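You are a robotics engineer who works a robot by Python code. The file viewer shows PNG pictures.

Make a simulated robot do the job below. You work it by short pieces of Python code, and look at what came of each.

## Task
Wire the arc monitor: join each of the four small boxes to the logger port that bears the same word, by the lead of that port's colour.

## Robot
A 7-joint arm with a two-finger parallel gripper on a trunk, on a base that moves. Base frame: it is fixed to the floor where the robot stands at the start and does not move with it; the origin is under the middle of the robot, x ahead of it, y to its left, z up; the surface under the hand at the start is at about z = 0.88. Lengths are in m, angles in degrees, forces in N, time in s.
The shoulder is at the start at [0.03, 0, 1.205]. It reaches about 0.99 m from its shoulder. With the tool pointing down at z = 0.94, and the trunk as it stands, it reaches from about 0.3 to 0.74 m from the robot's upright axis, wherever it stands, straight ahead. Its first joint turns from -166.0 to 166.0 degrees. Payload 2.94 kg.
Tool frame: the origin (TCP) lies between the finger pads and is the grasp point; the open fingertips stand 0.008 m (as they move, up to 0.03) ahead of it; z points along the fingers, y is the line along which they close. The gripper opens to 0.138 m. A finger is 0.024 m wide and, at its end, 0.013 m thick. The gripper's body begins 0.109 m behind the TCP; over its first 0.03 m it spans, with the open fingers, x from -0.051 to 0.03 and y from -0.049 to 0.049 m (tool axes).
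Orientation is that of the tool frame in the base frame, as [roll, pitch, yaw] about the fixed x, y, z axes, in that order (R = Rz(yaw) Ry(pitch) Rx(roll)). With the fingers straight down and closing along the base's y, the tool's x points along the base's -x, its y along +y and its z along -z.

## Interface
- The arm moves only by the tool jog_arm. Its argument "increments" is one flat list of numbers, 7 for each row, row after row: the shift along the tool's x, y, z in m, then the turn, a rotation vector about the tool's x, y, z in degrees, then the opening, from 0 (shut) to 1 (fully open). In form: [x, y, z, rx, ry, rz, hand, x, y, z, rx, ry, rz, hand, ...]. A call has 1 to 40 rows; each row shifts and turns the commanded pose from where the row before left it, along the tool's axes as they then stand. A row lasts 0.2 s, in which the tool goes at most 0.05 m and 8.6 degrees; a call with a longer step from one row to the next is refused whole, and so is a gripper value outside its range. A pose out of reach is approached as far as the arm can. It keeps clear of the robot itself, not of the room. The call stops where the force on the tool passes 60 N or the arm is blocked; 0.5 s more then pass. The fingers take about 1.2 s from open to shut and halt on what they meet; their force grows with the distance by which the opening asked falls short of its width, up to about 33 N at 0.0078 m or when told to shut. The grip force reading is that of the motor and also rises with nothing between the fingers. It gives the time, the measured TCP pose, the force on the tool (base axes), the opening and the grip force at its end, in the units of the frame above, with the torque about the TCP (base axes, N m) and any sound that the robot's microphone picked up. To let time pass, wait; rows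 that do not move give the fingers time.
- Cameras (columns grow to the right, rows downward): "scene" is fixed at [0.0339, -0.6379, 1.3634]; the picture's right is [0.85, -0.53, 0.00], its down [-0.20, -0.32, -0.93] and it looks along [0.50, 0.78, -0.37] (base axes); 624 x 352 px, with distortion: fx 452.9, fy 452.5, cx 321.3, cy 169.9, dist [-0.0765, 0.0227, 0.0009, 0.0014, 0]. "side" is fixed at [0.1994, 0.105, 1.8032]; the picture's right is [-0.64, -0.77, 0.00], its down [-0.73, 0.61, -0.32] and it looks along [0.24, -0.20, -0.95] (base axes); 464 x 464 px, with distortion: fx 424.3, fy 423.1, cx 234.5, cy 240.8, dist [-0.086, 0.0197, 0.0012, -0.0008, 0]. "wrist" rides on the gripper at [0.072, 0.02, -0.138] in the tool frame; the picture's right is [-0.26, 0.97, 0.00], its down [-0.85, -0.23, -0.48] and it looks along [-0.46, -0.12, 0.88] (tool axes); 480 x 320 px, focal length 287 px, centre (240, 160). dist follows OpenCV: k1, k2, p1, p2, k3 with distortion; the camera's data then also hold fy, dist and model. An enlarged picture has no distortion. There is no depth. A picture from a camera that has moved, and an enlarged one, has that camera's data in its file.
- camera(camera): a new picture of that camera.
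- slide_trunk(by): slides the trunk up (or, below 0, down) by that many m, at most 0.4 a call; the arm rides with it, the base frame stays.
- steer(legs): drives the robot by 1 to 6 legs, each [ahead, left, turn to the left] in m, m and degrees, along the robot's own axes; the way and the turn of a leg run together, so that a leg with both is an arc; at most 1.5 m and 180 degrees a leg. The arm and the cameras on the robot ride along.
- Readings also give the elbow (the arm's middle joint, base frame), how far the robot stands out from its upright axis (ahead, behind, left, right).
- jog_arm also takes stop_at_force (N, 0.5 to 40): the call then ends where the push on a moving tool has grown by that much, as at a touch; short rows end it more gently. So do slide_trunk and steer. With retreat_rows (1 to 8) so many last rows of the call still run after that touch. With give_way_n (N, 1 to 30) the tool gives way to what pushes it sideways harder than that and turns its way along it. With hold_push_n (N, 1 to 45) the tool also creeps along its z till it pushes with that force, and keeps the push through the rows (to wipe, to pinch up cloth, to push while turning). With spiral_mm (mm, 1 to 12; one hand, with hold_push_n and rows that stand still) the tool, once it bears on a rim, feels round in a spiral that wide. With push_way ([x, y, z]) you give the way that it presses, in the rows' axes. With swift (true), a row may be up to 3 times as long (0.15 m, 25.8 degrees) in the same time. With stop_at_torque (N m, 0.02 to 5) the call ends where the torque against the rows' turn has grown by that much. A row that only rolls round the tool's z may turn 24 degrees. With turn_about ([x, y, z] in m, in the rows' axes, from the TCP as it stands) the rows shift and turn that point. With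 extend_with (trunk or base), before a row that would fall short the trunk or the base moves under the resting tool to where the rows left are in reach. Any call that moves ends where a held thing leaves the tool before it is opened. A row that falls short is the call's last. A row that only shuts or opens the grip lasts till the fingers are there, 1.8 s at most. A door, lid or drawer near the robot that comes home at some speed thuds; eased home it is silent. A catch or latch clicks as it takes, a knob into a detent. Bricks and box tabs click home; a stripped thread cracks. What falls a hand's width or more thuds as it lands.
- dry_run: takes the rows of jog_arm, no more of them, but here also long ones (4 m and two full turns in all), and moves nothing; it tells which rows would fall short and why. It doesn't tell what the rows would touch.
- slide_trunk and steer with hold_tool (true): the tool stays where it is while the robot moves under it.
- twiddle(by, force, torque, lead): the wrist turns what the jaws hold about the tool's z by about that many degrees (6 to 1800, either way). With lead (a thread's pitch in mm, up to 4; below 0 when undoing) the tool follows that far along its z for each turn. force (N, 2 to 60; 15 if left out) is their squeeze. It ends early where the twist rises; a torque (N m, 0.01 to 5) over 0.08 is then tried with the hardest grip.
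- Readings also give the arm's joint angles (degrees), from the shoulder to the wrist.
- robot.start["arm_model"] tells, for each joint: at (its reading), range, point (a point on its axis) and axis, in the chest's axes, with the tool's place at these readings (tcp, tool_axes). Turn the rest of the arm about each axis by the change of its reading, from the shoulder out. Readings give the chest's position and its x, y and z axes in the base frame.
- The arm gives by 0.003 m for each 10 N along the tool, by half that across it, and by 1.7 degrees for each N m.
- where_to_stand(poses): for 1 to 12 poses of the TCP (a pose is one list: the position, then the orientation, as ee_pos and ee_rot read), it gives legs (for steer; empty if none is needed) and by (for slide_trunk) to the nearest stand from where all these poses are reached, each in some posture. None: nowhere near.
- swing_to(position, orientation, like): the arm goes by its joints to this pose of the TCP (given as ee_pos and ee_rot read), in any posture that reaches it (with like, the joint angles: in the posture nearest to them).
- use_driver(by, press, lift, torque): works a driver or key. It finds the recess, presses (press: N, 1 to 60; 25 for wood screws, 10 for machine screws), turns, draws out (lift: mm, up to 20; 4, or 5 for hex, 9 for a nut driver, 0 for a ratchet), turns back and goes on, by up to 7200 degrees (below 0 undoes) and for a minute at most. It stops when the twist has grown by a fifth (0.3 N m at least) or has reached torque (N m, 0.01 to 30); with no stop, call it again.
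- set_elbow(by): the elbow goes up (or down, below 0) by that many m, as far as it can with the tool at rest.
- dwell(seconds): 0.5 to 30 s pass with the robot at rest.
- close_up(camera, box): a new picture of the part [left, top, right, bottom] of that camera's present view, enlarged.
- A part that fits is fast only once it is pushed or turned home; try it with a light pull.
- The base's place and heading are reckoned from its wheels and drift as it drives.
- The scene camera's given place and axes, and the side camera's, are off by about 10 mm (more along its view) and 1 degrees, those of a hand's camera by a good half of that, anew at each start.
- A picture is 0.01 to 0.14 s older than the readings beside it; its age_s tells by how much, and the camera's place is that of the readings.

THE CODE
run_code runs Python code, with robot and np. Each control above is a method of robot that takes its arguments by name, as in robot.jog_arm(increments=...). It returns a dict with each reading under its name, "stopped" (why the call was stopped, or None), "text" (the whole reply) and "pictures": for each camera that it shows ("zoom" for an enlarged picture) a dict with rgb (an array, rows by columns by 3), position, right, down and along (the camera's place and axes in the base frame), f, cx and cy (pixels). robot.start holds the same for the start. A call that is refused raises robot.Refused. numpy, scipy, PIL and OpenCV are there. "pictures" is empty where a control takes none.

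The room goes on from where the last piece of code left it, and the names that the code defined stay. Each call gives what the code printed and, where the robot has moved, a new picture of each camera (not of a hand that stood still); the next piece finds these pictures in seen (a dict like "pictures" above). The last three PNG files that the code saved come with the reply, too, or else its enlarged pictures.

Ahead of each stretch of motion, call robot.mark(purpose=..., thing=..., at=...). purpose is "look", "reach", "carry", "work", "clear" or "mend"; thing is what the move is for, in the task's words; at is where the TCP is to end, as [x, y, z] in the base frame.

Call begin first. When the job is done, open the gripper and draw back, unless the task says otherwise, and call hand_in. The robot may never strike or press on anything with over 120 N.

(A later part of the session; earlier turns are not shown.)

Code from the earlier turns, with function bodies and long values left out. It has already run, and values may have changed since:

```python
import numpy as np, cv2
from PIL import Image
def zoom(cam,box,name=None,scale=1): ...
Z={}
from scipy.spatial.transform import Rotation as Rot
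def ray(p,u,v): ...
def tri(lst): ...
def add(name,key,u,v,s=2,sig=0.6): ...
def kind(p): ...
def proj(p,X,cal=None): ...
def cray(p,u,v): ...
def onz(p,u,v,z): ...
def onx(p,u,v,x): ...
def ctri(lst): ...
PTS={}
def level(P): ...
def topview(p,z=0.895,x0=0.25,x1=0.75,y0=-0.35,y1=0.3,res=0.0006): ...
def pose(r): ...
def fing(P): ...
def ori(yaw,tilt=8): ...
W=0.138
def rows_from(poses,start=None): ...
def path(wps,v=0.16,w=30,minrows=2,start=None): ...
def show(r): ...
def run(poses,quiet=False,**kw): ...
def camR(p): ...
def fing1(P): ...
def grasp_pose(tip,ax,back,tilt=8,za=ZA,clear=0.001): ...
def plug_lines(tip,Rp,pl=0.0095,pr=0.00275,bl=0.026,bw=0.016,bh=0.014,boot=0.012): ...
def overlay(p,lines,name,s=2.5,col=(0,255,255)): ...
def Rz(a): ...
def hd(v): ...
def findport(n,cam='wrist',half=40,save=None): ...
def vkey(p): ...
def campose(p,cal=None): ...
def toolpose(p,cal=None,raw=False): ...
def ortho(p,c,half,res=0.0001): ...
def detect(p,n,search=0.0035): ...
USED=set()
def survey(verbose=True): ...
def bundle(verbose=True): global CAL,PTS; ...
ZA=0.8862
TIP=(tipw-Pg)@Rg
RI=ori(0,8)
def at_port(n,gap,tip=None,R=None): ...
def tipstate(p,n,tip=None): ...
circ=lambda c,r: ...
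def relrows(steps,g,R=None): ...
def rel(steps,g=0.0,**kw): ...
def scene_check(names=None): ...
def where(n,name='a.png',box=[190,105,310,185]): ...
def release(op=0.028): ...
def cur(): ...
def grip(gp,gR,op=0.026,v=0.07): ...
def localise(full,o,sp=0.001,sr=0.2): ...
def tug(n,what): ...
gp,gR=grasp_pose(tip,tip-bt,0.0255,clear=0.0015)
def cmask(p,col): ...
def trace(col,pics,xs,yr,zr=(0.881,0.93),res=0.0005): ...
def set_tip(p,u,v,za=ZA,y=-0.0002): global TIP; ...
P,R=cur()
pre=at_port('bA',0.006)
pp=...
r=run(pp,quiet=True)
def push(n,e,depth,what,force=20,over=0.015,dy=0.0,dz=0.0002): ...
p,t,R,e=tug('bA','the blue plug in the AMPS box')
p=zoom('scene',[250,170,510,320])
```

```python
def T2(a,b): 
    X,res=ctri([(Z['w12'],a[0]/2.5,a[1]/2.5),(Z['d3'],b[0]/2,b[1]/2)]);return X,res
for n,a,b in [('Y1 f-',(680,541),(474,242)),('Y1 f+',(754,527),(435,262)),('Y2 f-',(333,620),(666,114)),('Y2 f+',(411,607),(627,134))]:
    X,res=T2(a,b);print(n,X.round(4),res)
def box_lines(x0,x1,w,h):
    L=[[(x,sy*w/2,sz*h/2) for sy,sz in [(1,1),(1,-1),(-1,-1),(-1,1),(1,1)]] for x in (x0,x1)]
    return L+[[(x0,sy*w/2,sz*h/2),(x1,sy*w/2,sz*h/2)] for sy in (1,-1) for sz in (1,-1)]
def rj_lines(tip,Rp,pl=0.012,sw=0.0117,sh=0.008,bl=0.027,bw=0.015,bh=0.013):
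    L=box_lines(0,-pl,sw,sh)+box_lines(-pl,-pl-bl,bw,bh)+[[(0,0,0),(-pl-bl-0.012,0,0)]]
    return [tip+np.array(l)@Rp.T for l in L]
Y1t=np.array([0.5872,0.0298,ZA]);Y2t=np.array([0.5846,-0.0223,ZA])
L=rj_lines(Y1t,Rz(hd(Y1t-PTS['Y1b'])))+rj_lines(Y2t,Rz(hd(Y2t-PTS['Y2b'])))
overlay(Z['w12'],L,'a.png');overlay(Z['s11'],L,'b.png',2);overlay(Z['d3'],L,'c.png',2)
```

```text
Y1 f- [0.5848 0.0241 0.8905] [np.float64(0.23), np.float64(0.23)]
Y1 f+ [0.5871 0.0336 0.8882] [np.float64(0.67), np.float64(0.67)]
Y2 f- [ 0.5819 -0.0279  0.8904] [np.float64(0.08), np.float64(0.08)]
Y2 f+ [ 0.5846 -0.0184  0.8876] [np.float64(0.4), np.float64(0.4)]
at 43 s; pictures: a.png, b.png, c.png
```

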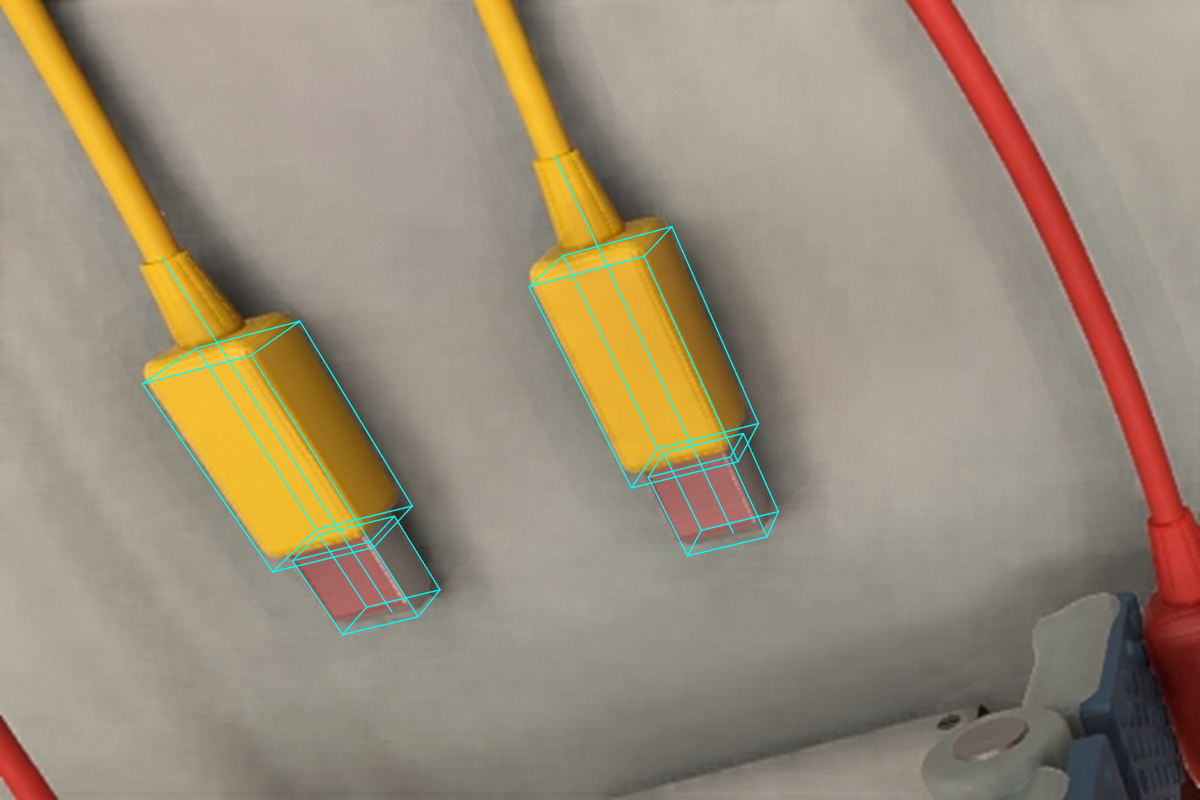

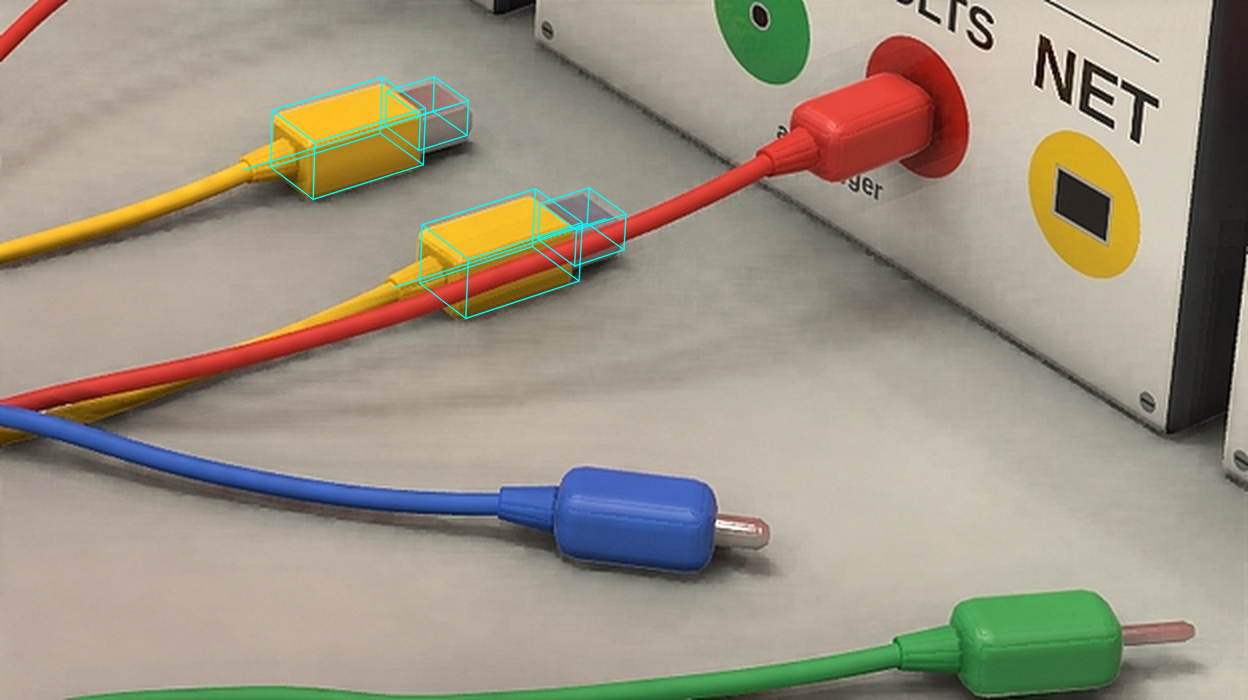

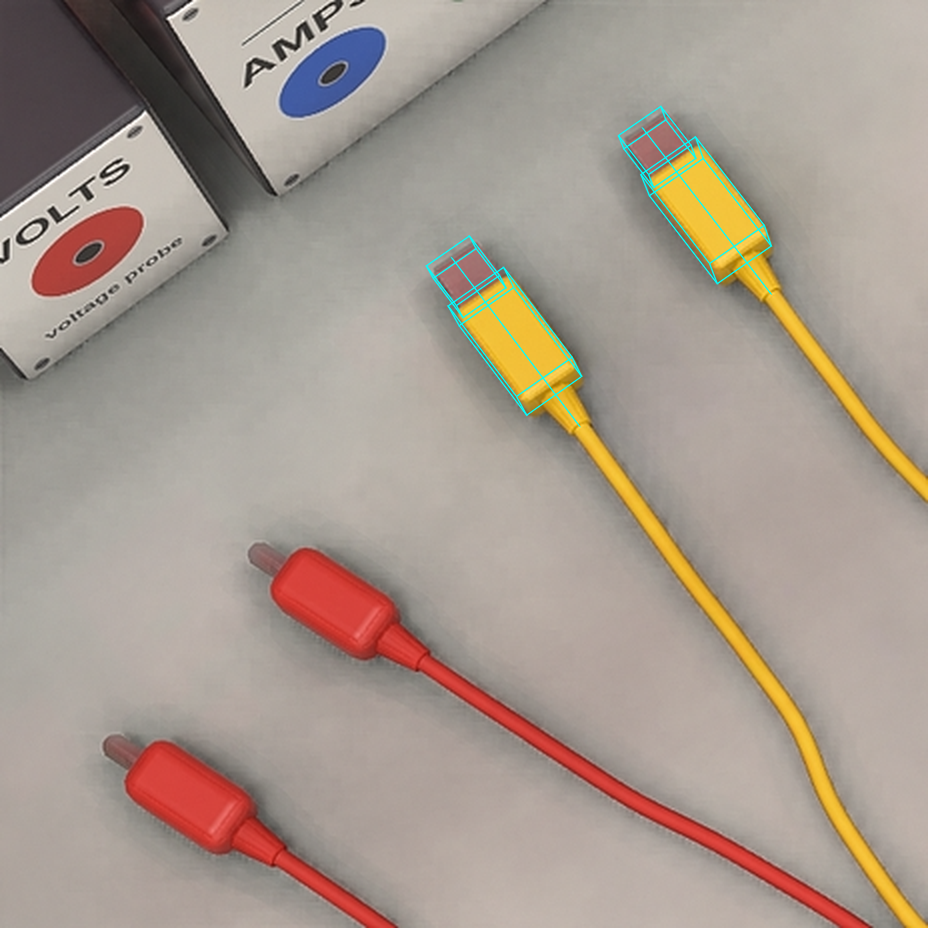

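```python
Y2t=np.array([0.5840,-0.0223,ZA]);Y1t=np.array([0.5866,0.0298,ZA])
gp,gR=grasp_pose(Y2t,Y2t-PTS['Y2b'],0.029,clear=0.002);print(gp,hd(Y2t-PTS['Y2b']))
release()
P,R=cur()
robot.mark(purpose='reach',thing='yellow lead, first plug',at=gp.tolist())
pp=path([(P+[-0.006,0,0.028],RI,0.028/W),([0.57,0.07,0.985],ori(-1),0.027/W),(gp-gR[:,2]*0.045,gR,0.026/W)],v=0.15)
pp2=path([(gp,gR,0.025/W)],v=0.07,start=pp[-1][:2])
pp2=[(a,b,0.025/W) for a,b,c in pp2]
r=run(pp+pp2,quiet=True);show(r)
full,o=survey(False);localise(full,o)
print(toolpose(full)[0]-gp)
Z['w15']=zoom('wrist',[185,90,320,180],'a.png',2.5)
```

```text
[ 0.55143677 -0.02086638  0.91337812] -2.520860138131043
released [0.2, -0.5, 0.1] 0.0282 None
{'stopped': None, 't': 47.5, 'ee_pos': [0.5494, -0.0189, 0.9121], 'ee_rot': [-179.6, 7.3, 177.4], 'contact_force': [0.4, 0.4, 0.4], 'torque': [-0.01, -0.03, 0.01], 'gripper_width': 0.0251, 'finger_force': 0.0}
localised with 10 pts; shift [ 0.1  0.4 -0.5] [-0.01  0.02 -0.01] rms 0.27
[-0.0025882   0.0006379  -0.00082267]
at 48 s; pictures: scene, wrist, side, a.png
```

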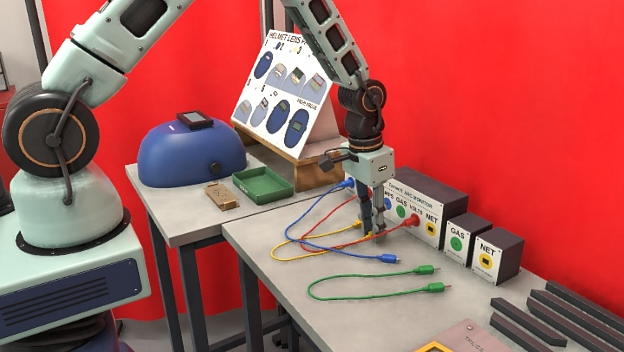

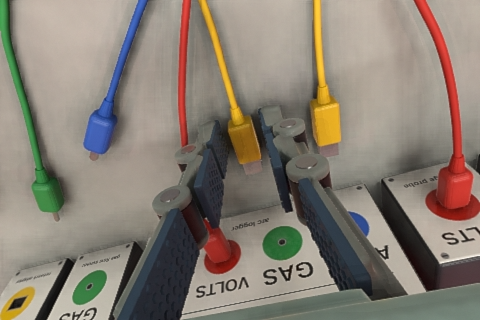

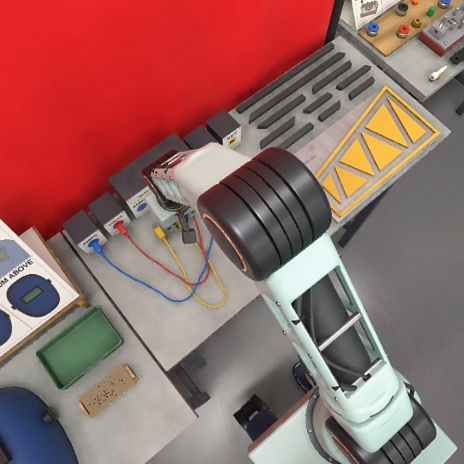

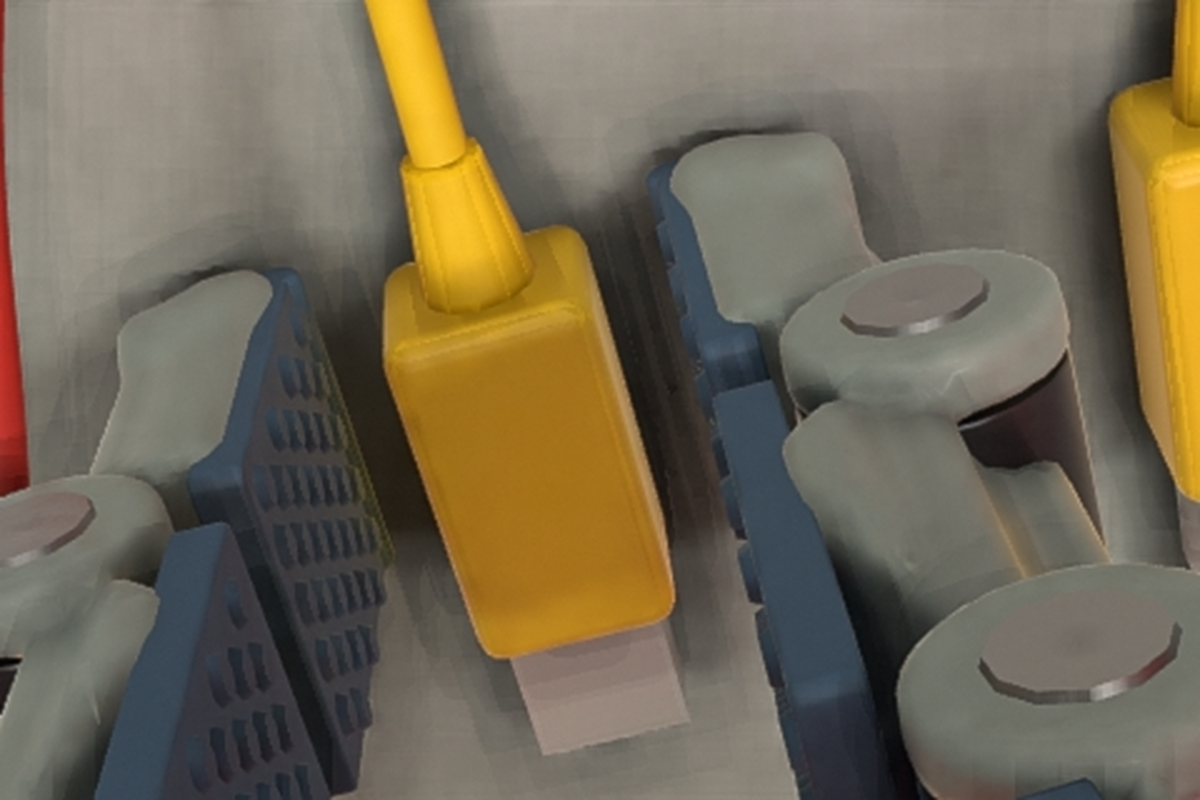

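```python
r=run([(gp,gR,0.022/W),(gp,gR,0.0)],quiet=True);show(r)
full,o=survey(False);localise(full,o)
Pg,Rg=toolpose(full);print(Pg-gp,Rot.from_matrix(Rg).as_euler('xyz',degrees=True))
Z['w16']=zoom('wrist',[185,90,320,180],None,2.5)
overlay(Z['w16'],rj_lines(Y2t,Rz(hd(-Rg[:,0])),pl=0.013,bl=0.026),'a.png')
Image.fromarray(Z['w16']['rgb']).resize((1200,800),Image.LANCZOS).save('b.png')
```

```text
{'stopped': None, 't': 48.2, 'ee_pos': [0.552, -0.0204, 0.9144], 'ee_rot': [179.7, 8.2, 177.3], 'contact_force': [-0.2, -0.3, -0.1], 'torque': [0.03, 0.03, -0.01], 'gripper_width': 0.0152, 'finger_force': 32.9}
localised with 11 pts; shift [ 0.6 -0.1 -1.3] [-0.05 -0.04 -0.08] rms 0.34
[-2.21850274e-07  2.96634033e-04  2.05548864e-04] [179.82881659   8.33417893 177.30825369]
at 48 s; pictures: scene, wrist, side, a.png, b.png
```

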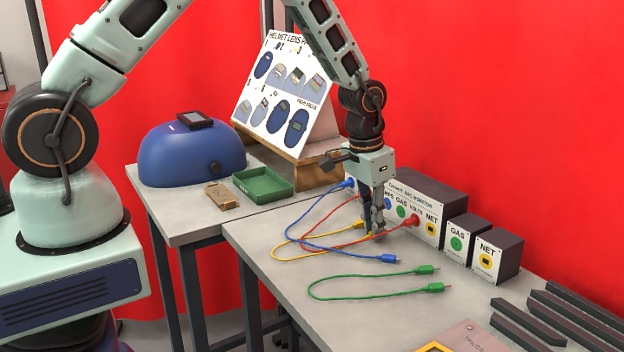

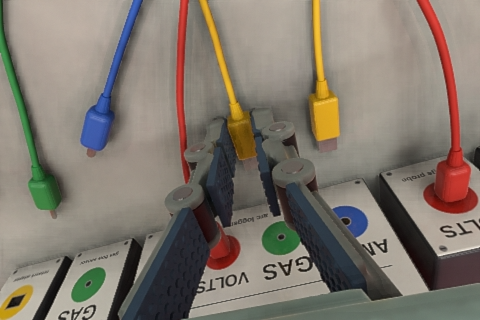

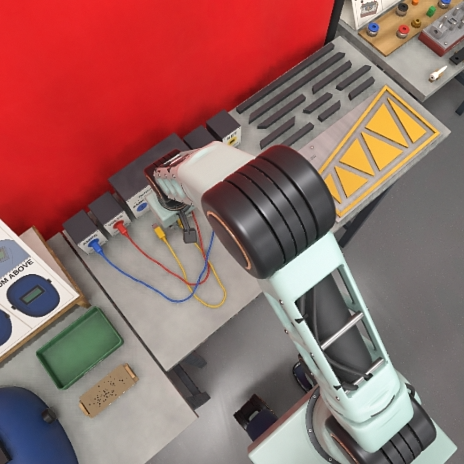

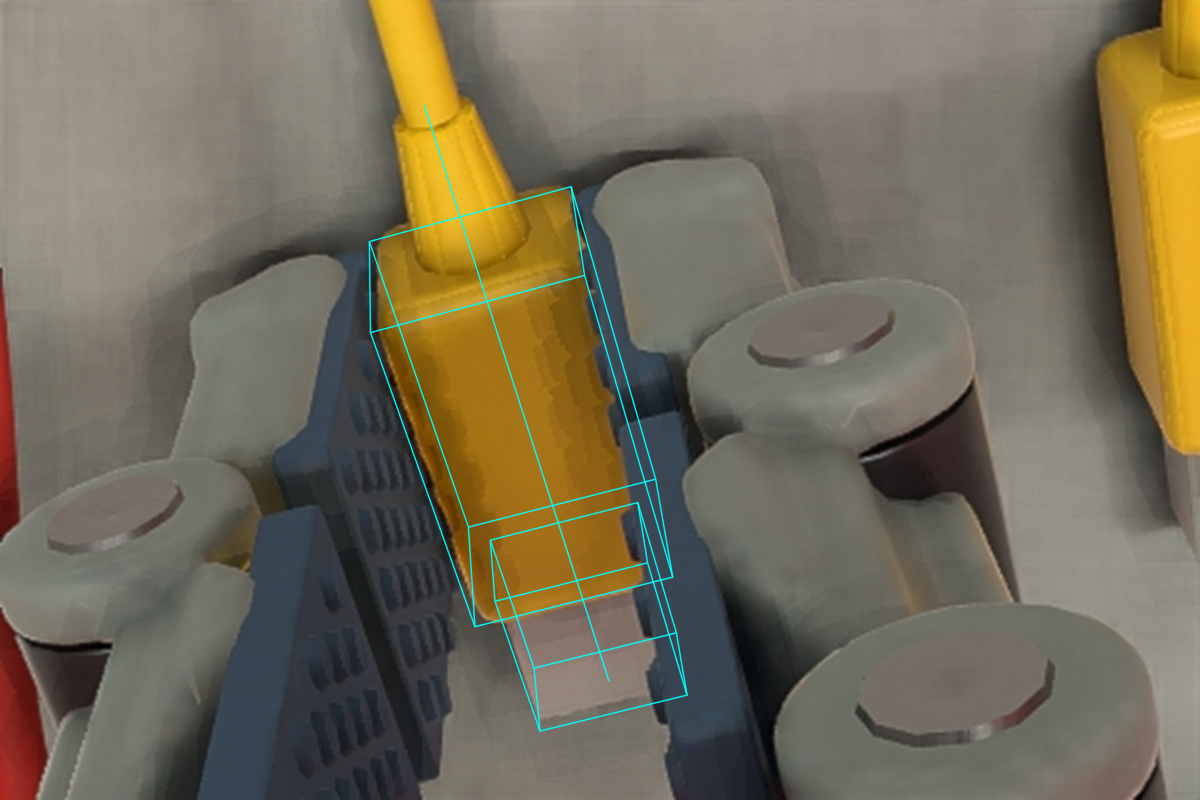

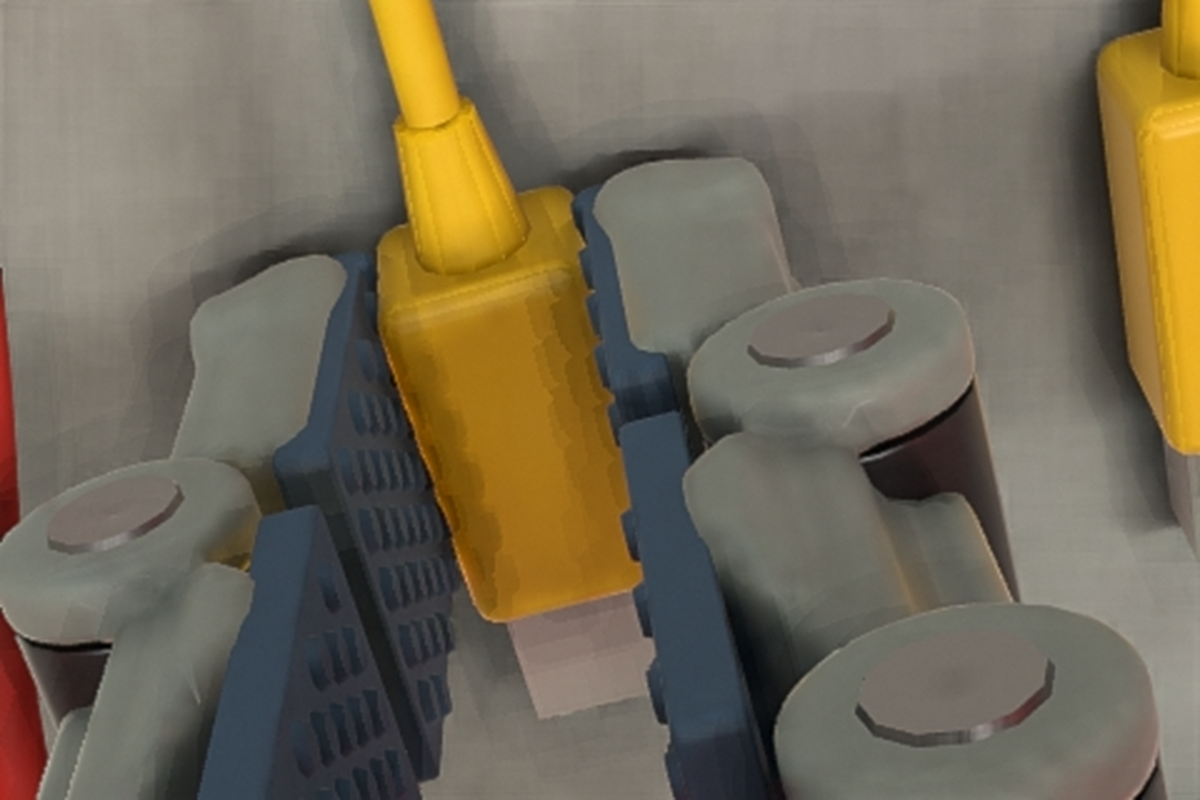

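```python
TIP=(Y2t-Pg)@Rg;print(TIP);TIP[1]=-0.0002
RI=ori(0,8.2)
pre=at_port('LN',0.006);print(pre)
robot.mark(purpose='carry',thing='yellow lead, first plug, to the logger NET port',at=pre.tolist())
pp=path([(Pg+[-0.003,-0.003,0.04],ori(-4),0),([0.553,-0.062,0.973],ori(-6),0),([0.570,-0.102,0.960],ori(-1),0),(pre,RI,0)],v=0.11,w=35)
r=run(pp,quiet=True);show(r)
p,t,R,e=where('LN',None)
rect=lambda c,w,h:[c+np.array([0,sy*w/2,sz*h/2]) for sy,sz in [(1,1),(1,-1),(-1,-1),(-1,1),(1,1)]]
overlay(p,rj_lines(t,R@RI.T,pl=0.013,bl=0.026)+[rect(PTS['LN'],0.0125,0.0088),[t,t+np.array([e[0],0,0])]],'a.png')
Z['s10']=zoom('scene',[270,190,470,320],'b.png',2)
```

```text
[-0.02829525 -0.00029415  0.03182027]
[ 0.58761065 -0.1051139   0.94422556]
{'stopped': None, 't': 50.5, 'ee_pos': [0.5887, -0.1047, 0.9439], 'ee_rot': [-179.9, 8.1, -180.0], 'contact_force': [-0.4, 0.6, -1.1], 'torque': [0.0, 0.01, 0.0], 'gripper_width': 0.0152, 'finger_force': 32.6}
localised with 3 pts; shift [0. 0. 0.] [0. 0. 0.] rms 1.76
port - tip (mm) [ 5.36 -0.17  0.38] turn [-0.11 -0.15 -0.02]
at 51 s; pictures: scene, wrist, side, a.png, b.png
```

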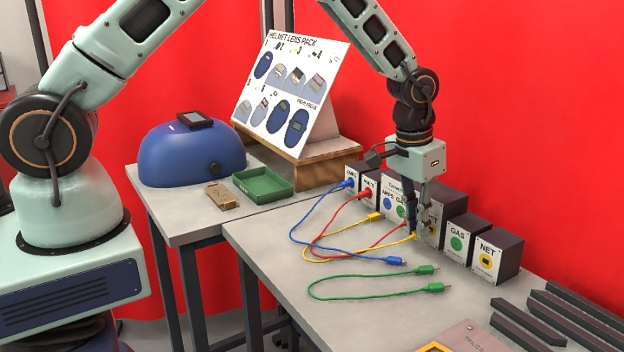

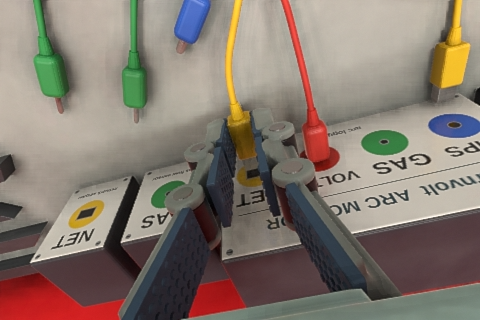

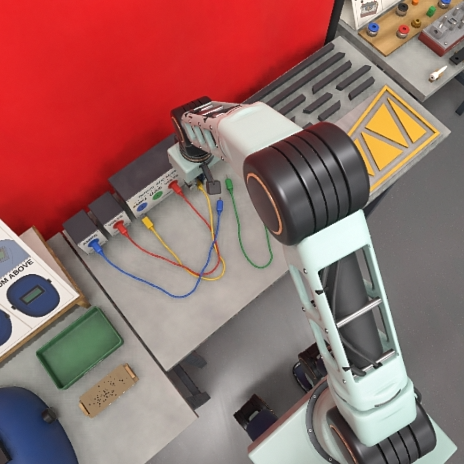

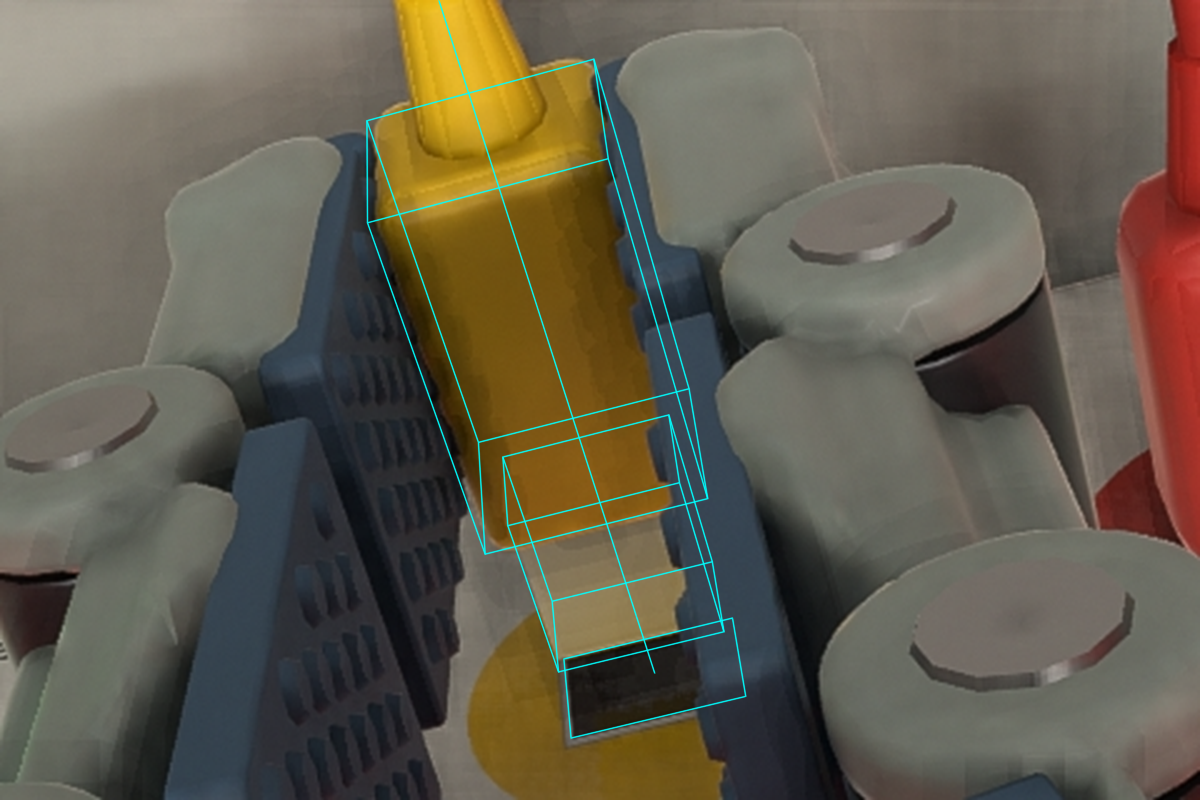

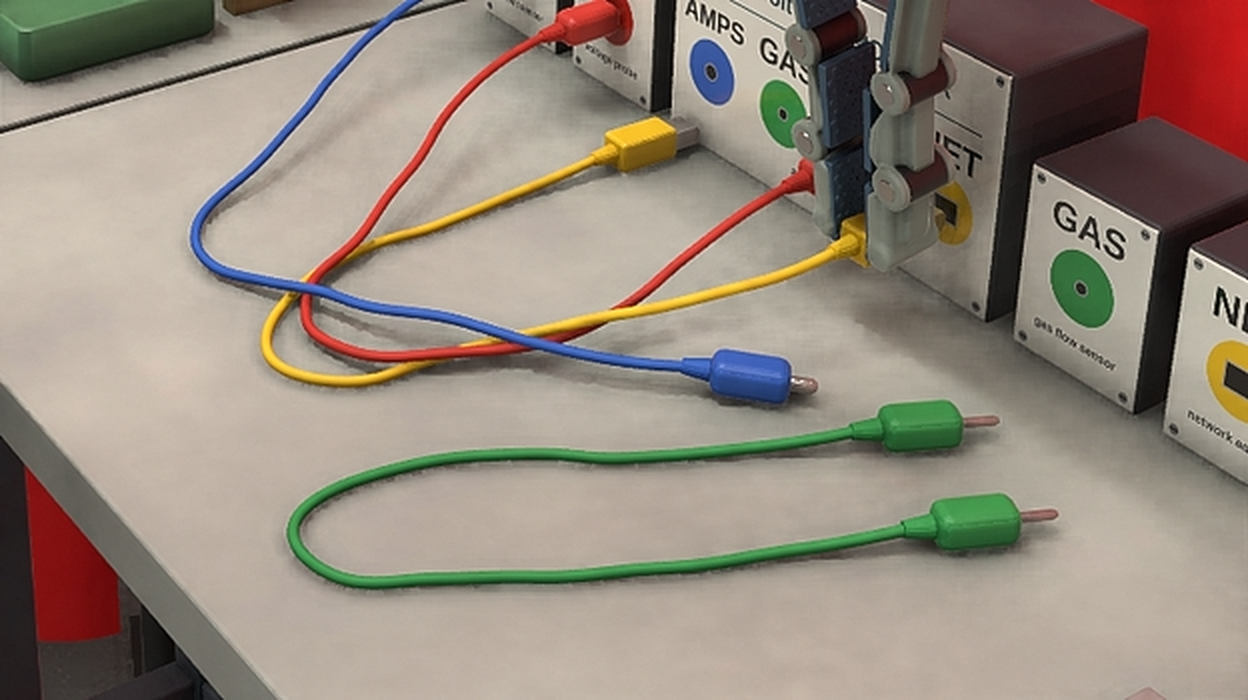

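```python
_survey=survey
def survey(verbose=False):
    for i in range(4):
        full,o=_survey(verbose)
        if all(vkey(Z[k])==vkey(full) for n,k,u,v,s in o) and vkey(robot.camera(camera='wrist')['pictures']['wrist'])==vkey(full): break
    return full,o
p,t,R,e=where('LN',None)
overlay(p,rj_lines(t,R@RI.T,pl=0.013,bl=0.026)+[rect(PTS['LN'],0.0125,0.0088),[t,t+np.array([e[0],0,0])]],'a.png')
```

```text
localised with 10 pts; shift [ 0.1 -0.5 -0.3] [-0.01 -0.02 -0.01] rms 0.37
port - tip (mm) [5.24 0.38 0.6 ] turn [-0.12 -0.17 -0.04]
at 51 s; pictures: a.png
```

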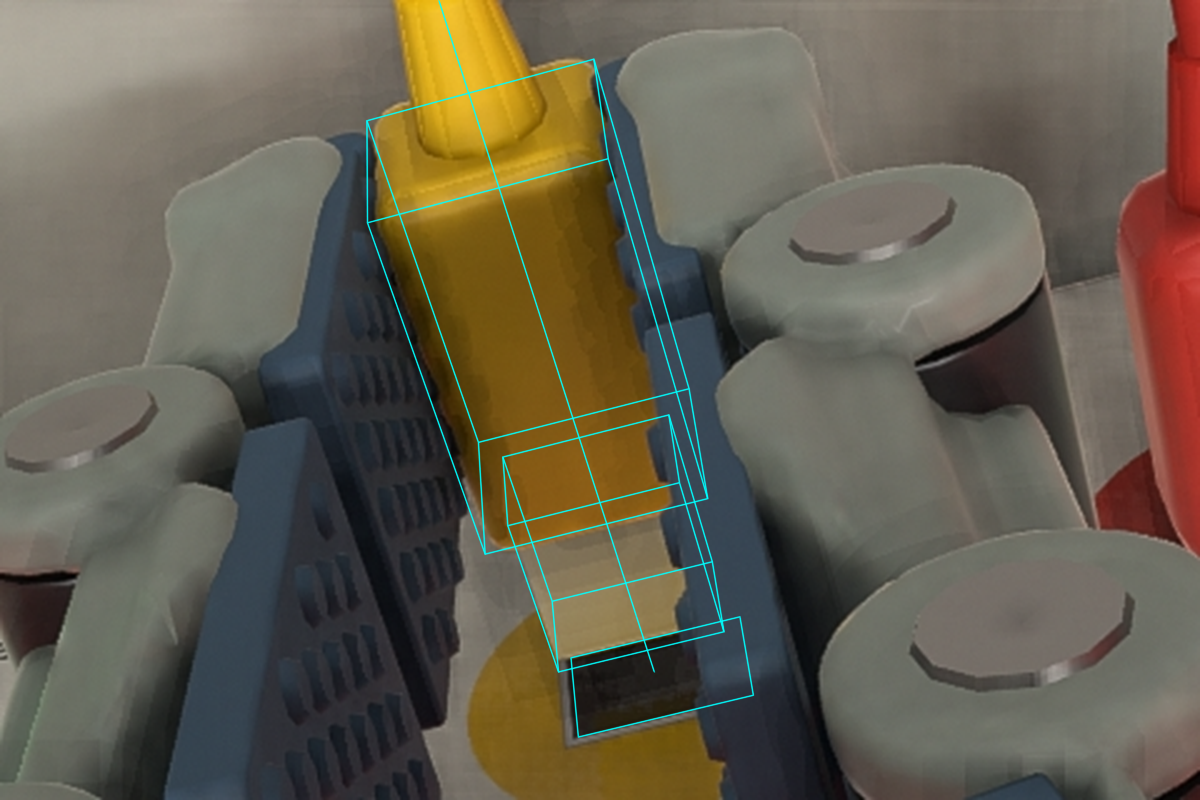

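```python
p,t,R,e=push('LN',e,0.013,'the yellow plug into the logger NET port',dy=-0.0001,dz=0.0001)
Z['s7']=zoom('scene',[390,205,470,260],'b.png',2)
```

```text
t: 54.2
ee_pos: [0.6064, -0.1048, 0.9458]
ee_rot: [180.0, 6.9, -179.9]
contact_force: [-4.5, -0.9, 0.8]
torque: [-0.04, 0.07, -0.01]
gripper_width: 0.0152
finger_force: 32.8
heard: snap
stopped in row 15: the force on the tool changed by as much as was asked; the commanded pose now lies on the row's line, as far along as the tool got
localised with 11 pts; shift [ 0.1 -0.2 -0.5] [-0.   -0.07 -0.05] rms 0.22
port - tip (mm) [-12.29   0.18   0.04] turn [0.08 1.09 0.01]
at 54 s; pictures: scene, wrist, side, a.png, b.png
```

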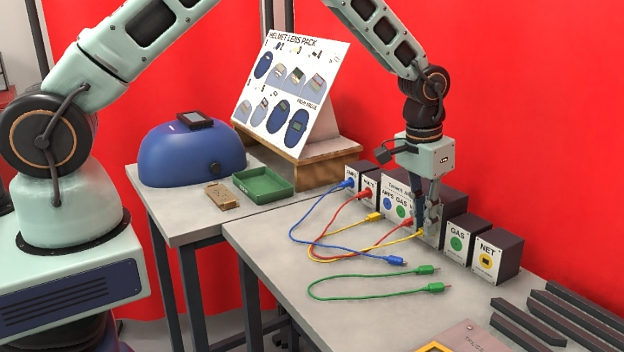

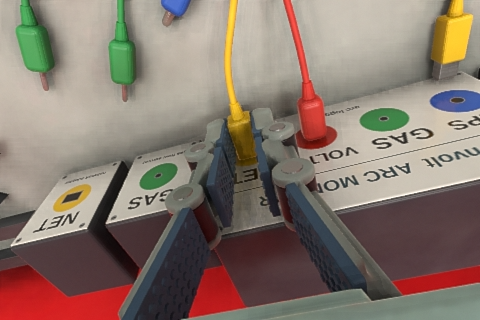

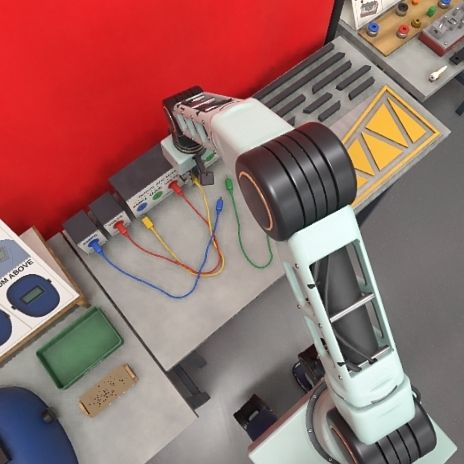

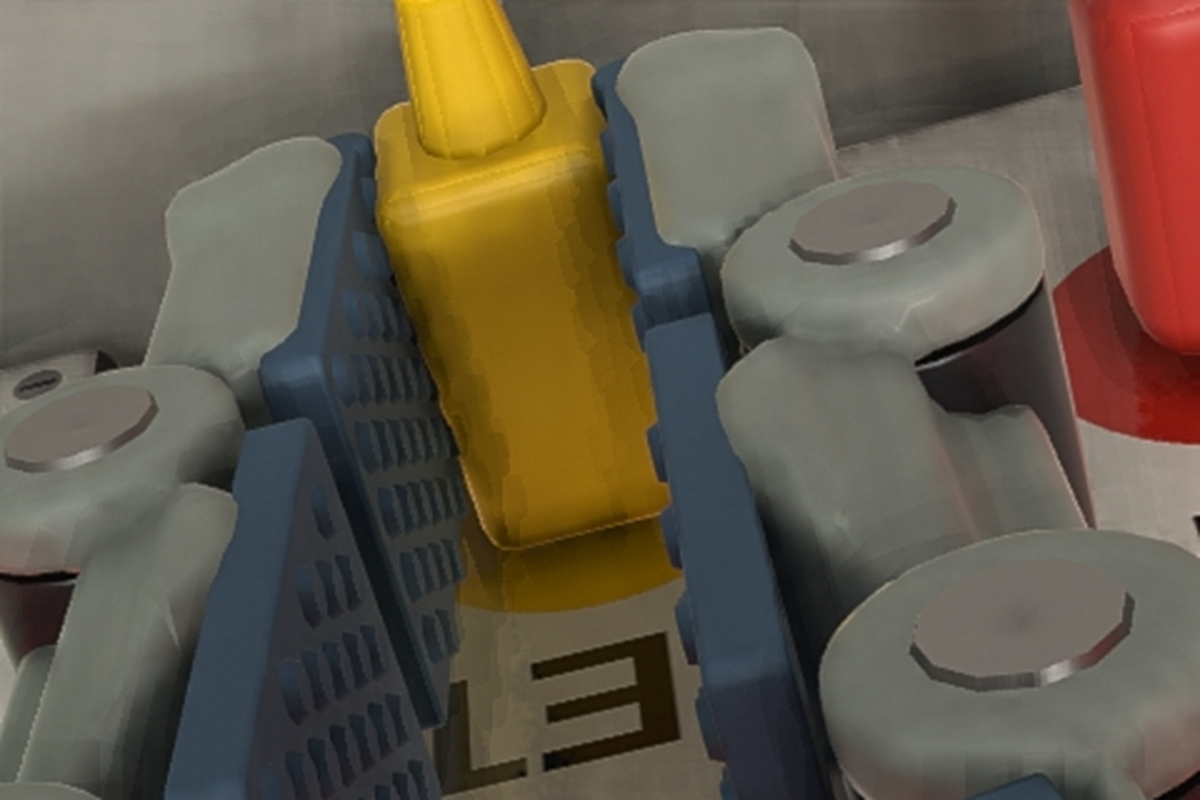

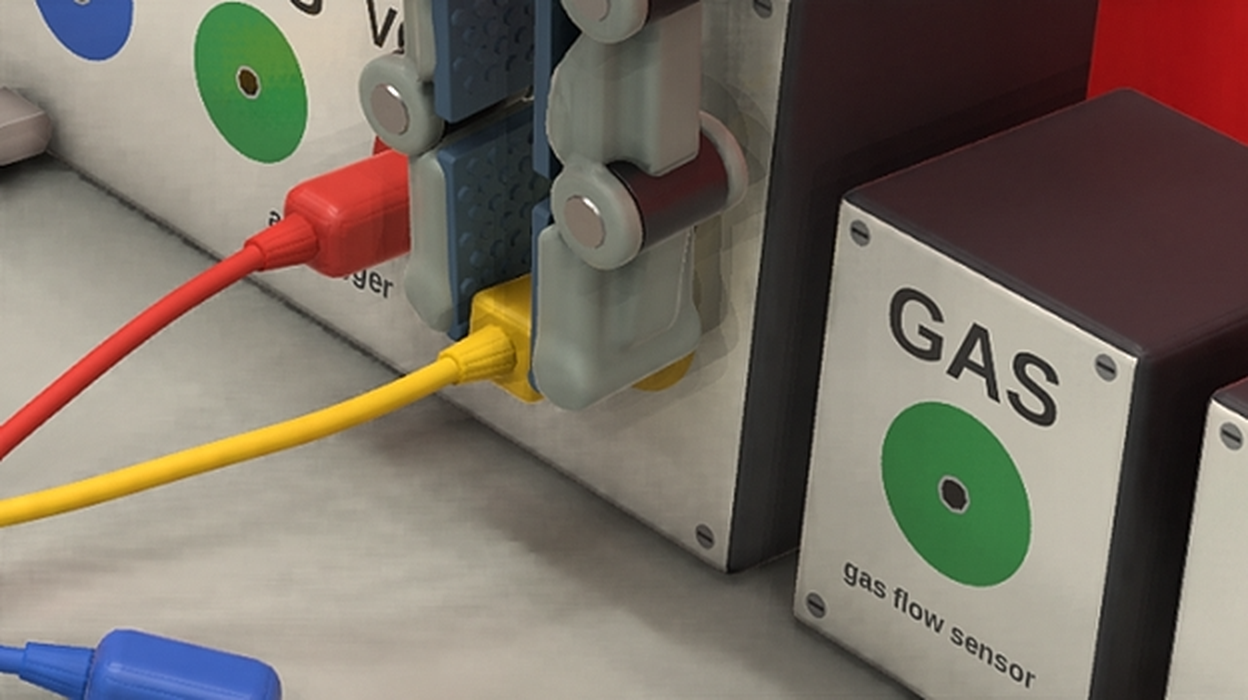

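```python
p,t,R,e=tug('LN','the yellow plug in the logger')
Z['d8']=zoom('side',[120,165,280,325],'a.png',2)
Z['s12']=zoom('scene',[280,195,460,305],'b.png',2)
p=zoom('side',[75,120,305,350]);Image.fromarray(topview(p,z=0.888)).save('c.png')
```

```text
t: 55.3
ee_pos: [0.6059, -0.1051, 0.9444]
ee_rot: [-179.8, 8.3, 180.0]
contact_force: [4.9, -1.8, -4.0]
mean force: [5.42, -2.18, -4.18]
torque: [-0.04, -0.04, -0.07]
gripper_width: 0.0152
finger_force: 33.3
localised with 11 pts; shift [ 0.8 -0.7 -0.9] [-0.04 -0.09 -0.03] rms 0.23
port - tip (mm) [-12.31   0.18  -0.12] turn [-0.14 -0.23 -0.08]
at 55 s; pictures: scene, wrist, side, a.png, b.png, c.png
```

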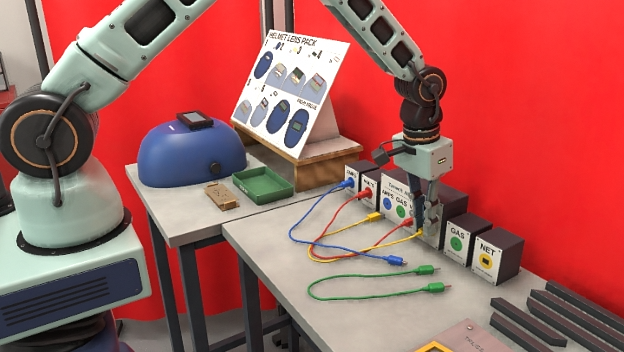

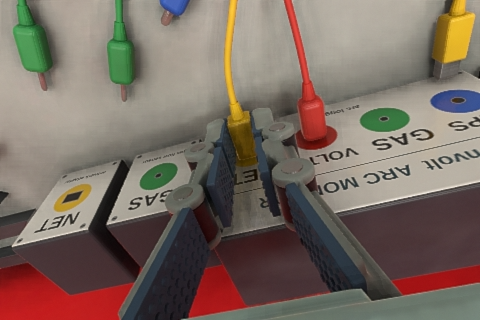

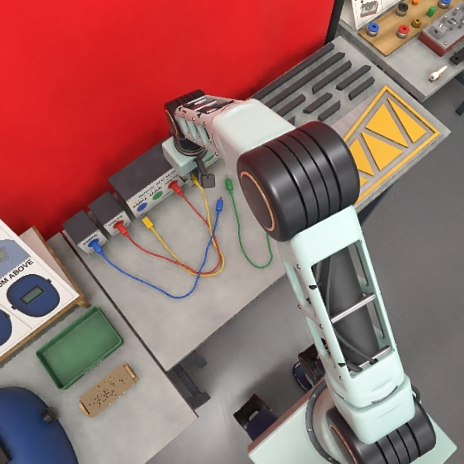

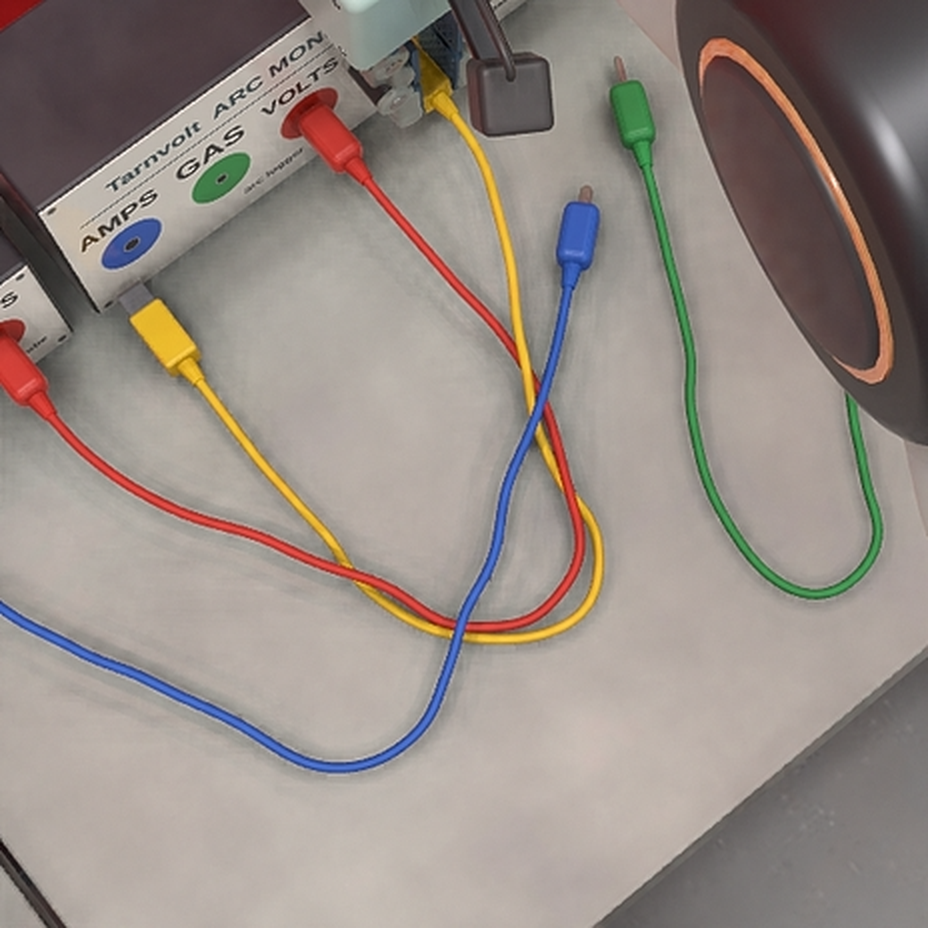

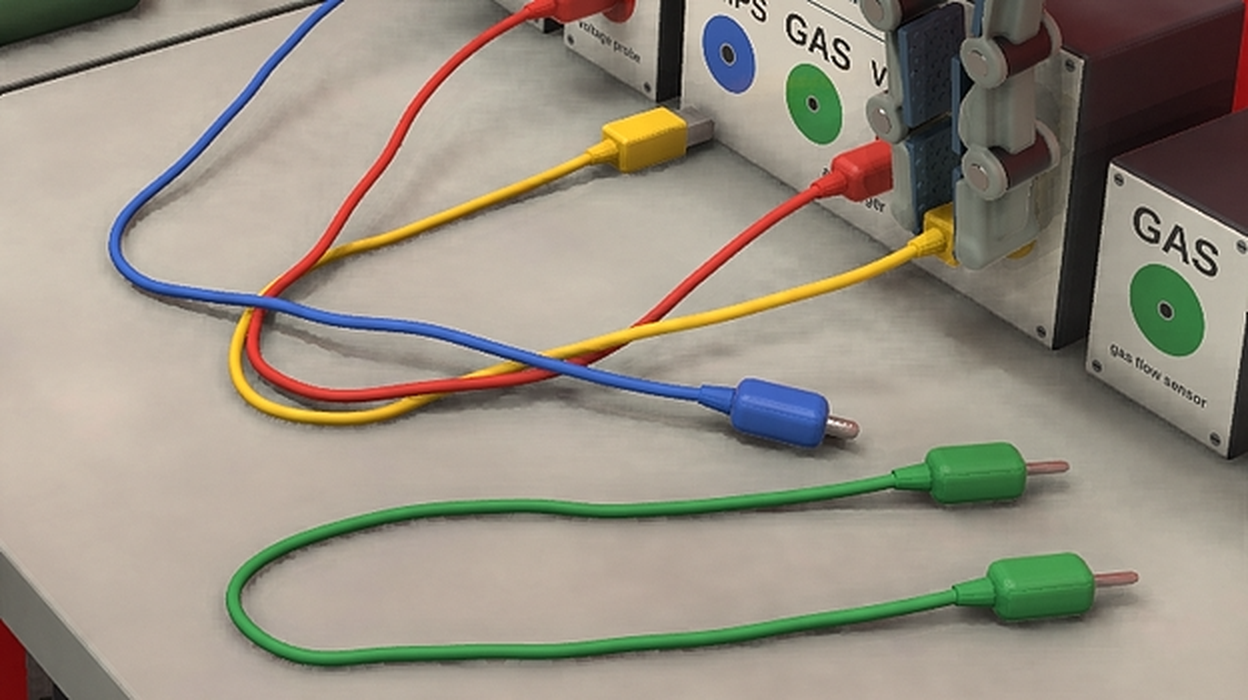

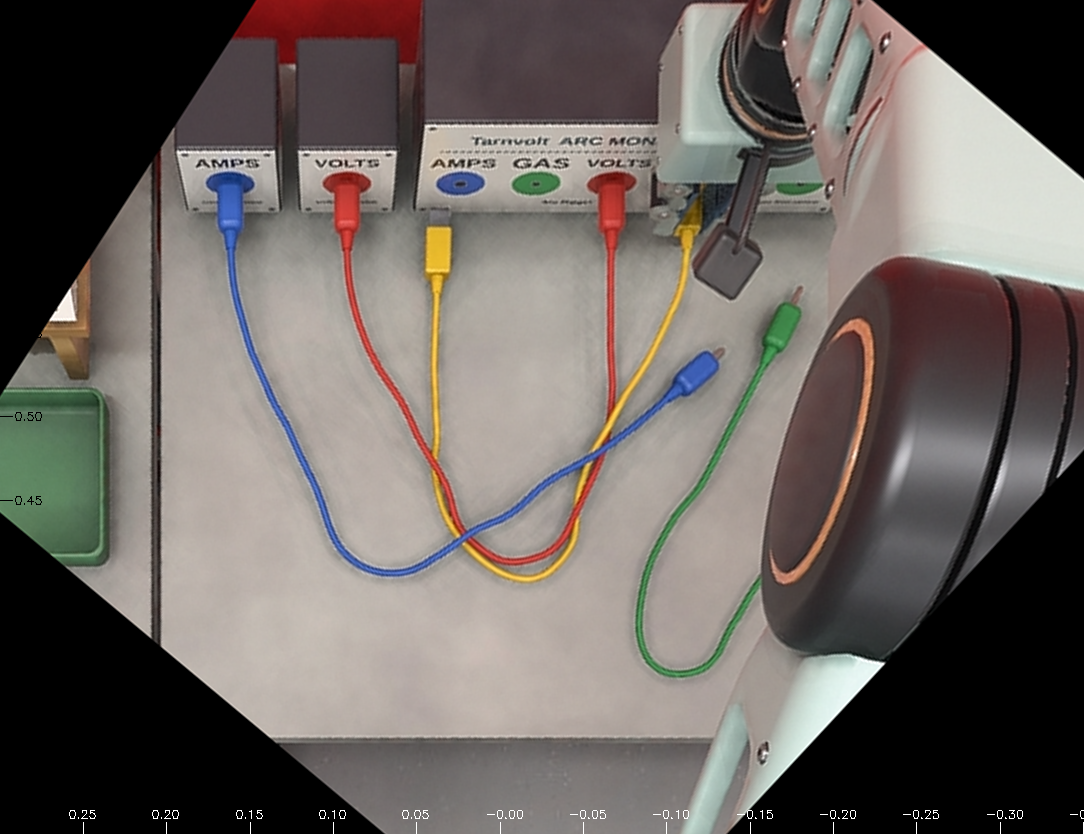

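```python
def here():
    full,o=survey(False);localise(full,o);return toolpose(full)
def reach(wps,gp,gR,op=0.025,h=0.04,v=0.15):
    pp=path(wps+[(gp-gR[:,2]*h,gR,(op+0.001)/W)],v=v,w=35)
    pp2=[(a,b,op/W) for a,b,c in path([(gp,gR,op/W)],v=0.07,start=pp[-1][:2])]
    r=run(pp[:-1]+pp2,quiet=True);show(r)
    P,R=here();print('off',(P-gp).round(4),Rot.from_matrix(R@gR.T).as_rotvec(degrees=True).round(2))
def close(gp,gR):
    r=run([(gp,gR,0.022/W),(gp,gR,0.0)],quiet=True);show(r)
    P,R=here();print('off',(P-gp).round(4),Rot.from_matrix(R).as_euler('xyz',degrees=True).round(2))
    return zoom('wrist',[185,90,320,180],'a.png',2.5)
tip,res=ctri([(Z['d7'],377/2,173/2),(Z['s11'],1195/2,630/2)]);bt,res2=ctri([(Z['d7'],439/2,402/2),(Z['s11'],899/2,654/2)])
print(tip,bt,res,res2,np.linalg.norm(tip-bt))
gp,gR=grasp_pose(tip,tip-bt,0.030,clear=0.002);print(gp,hd(tip-bt))
release(0.026)
P,R=here()
robot.mark(purpose='reach',thing='green lead, first plug',at=gp.tolist())
reach([(P+[-0.006,0,0.028],RI,0.026/W),([0.572,-0.14,0.977],ori(-14),0.026/W)],gp,gR)
G=lambda tip,h:plug_lines(tip,Rz(h),pl=0.014,pr=0.00175,bw=0.015,bh=0.013)
overlay(zoom('wrist',[185,90,320,180]),G(tip,hd(tip-bt)),'a.png')
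```

```text
[ 0.5796182  -0.18155434  0.88599975] [ 0.53317056 -0.15907696  0.88566991] [np.float64(0.06), np.float64(0.06)] [np.float64(0.11), np.float64(0.11)] 0.051601593422459194
[ 0.54937825 -0.16692034  0.91337812] -25.823707512375467
released [-0.4, 0.1, -0.1] 0.026 None
localised with 11 pts; shift [ 0.8 -0.5 -0.9] [-0.06 -0.11 -0.04] rms 0.32
{'stopped': None, 't': 59.4, 'ee_pos': [0.5477, -0.1653, 0.9144], 'ee_rot': [-180.0, 7.5, 154.4], 'contact_force': [-0.6, -0.5, 0.1], 'torque': [0.03, 0.0, 0.02], 'gripper_width': 0.025, 'finger_force': 0.0}
localised with 6 pts; shift [ 0.8 -0.1  0.4] [-0.03 -0.07 -0.01] rms 0.24
off [-0.0023  0.0006  0.0009] [0.11 0.27 0.24]
at 59 s; pictures: scene, wrist, side, a.png
```

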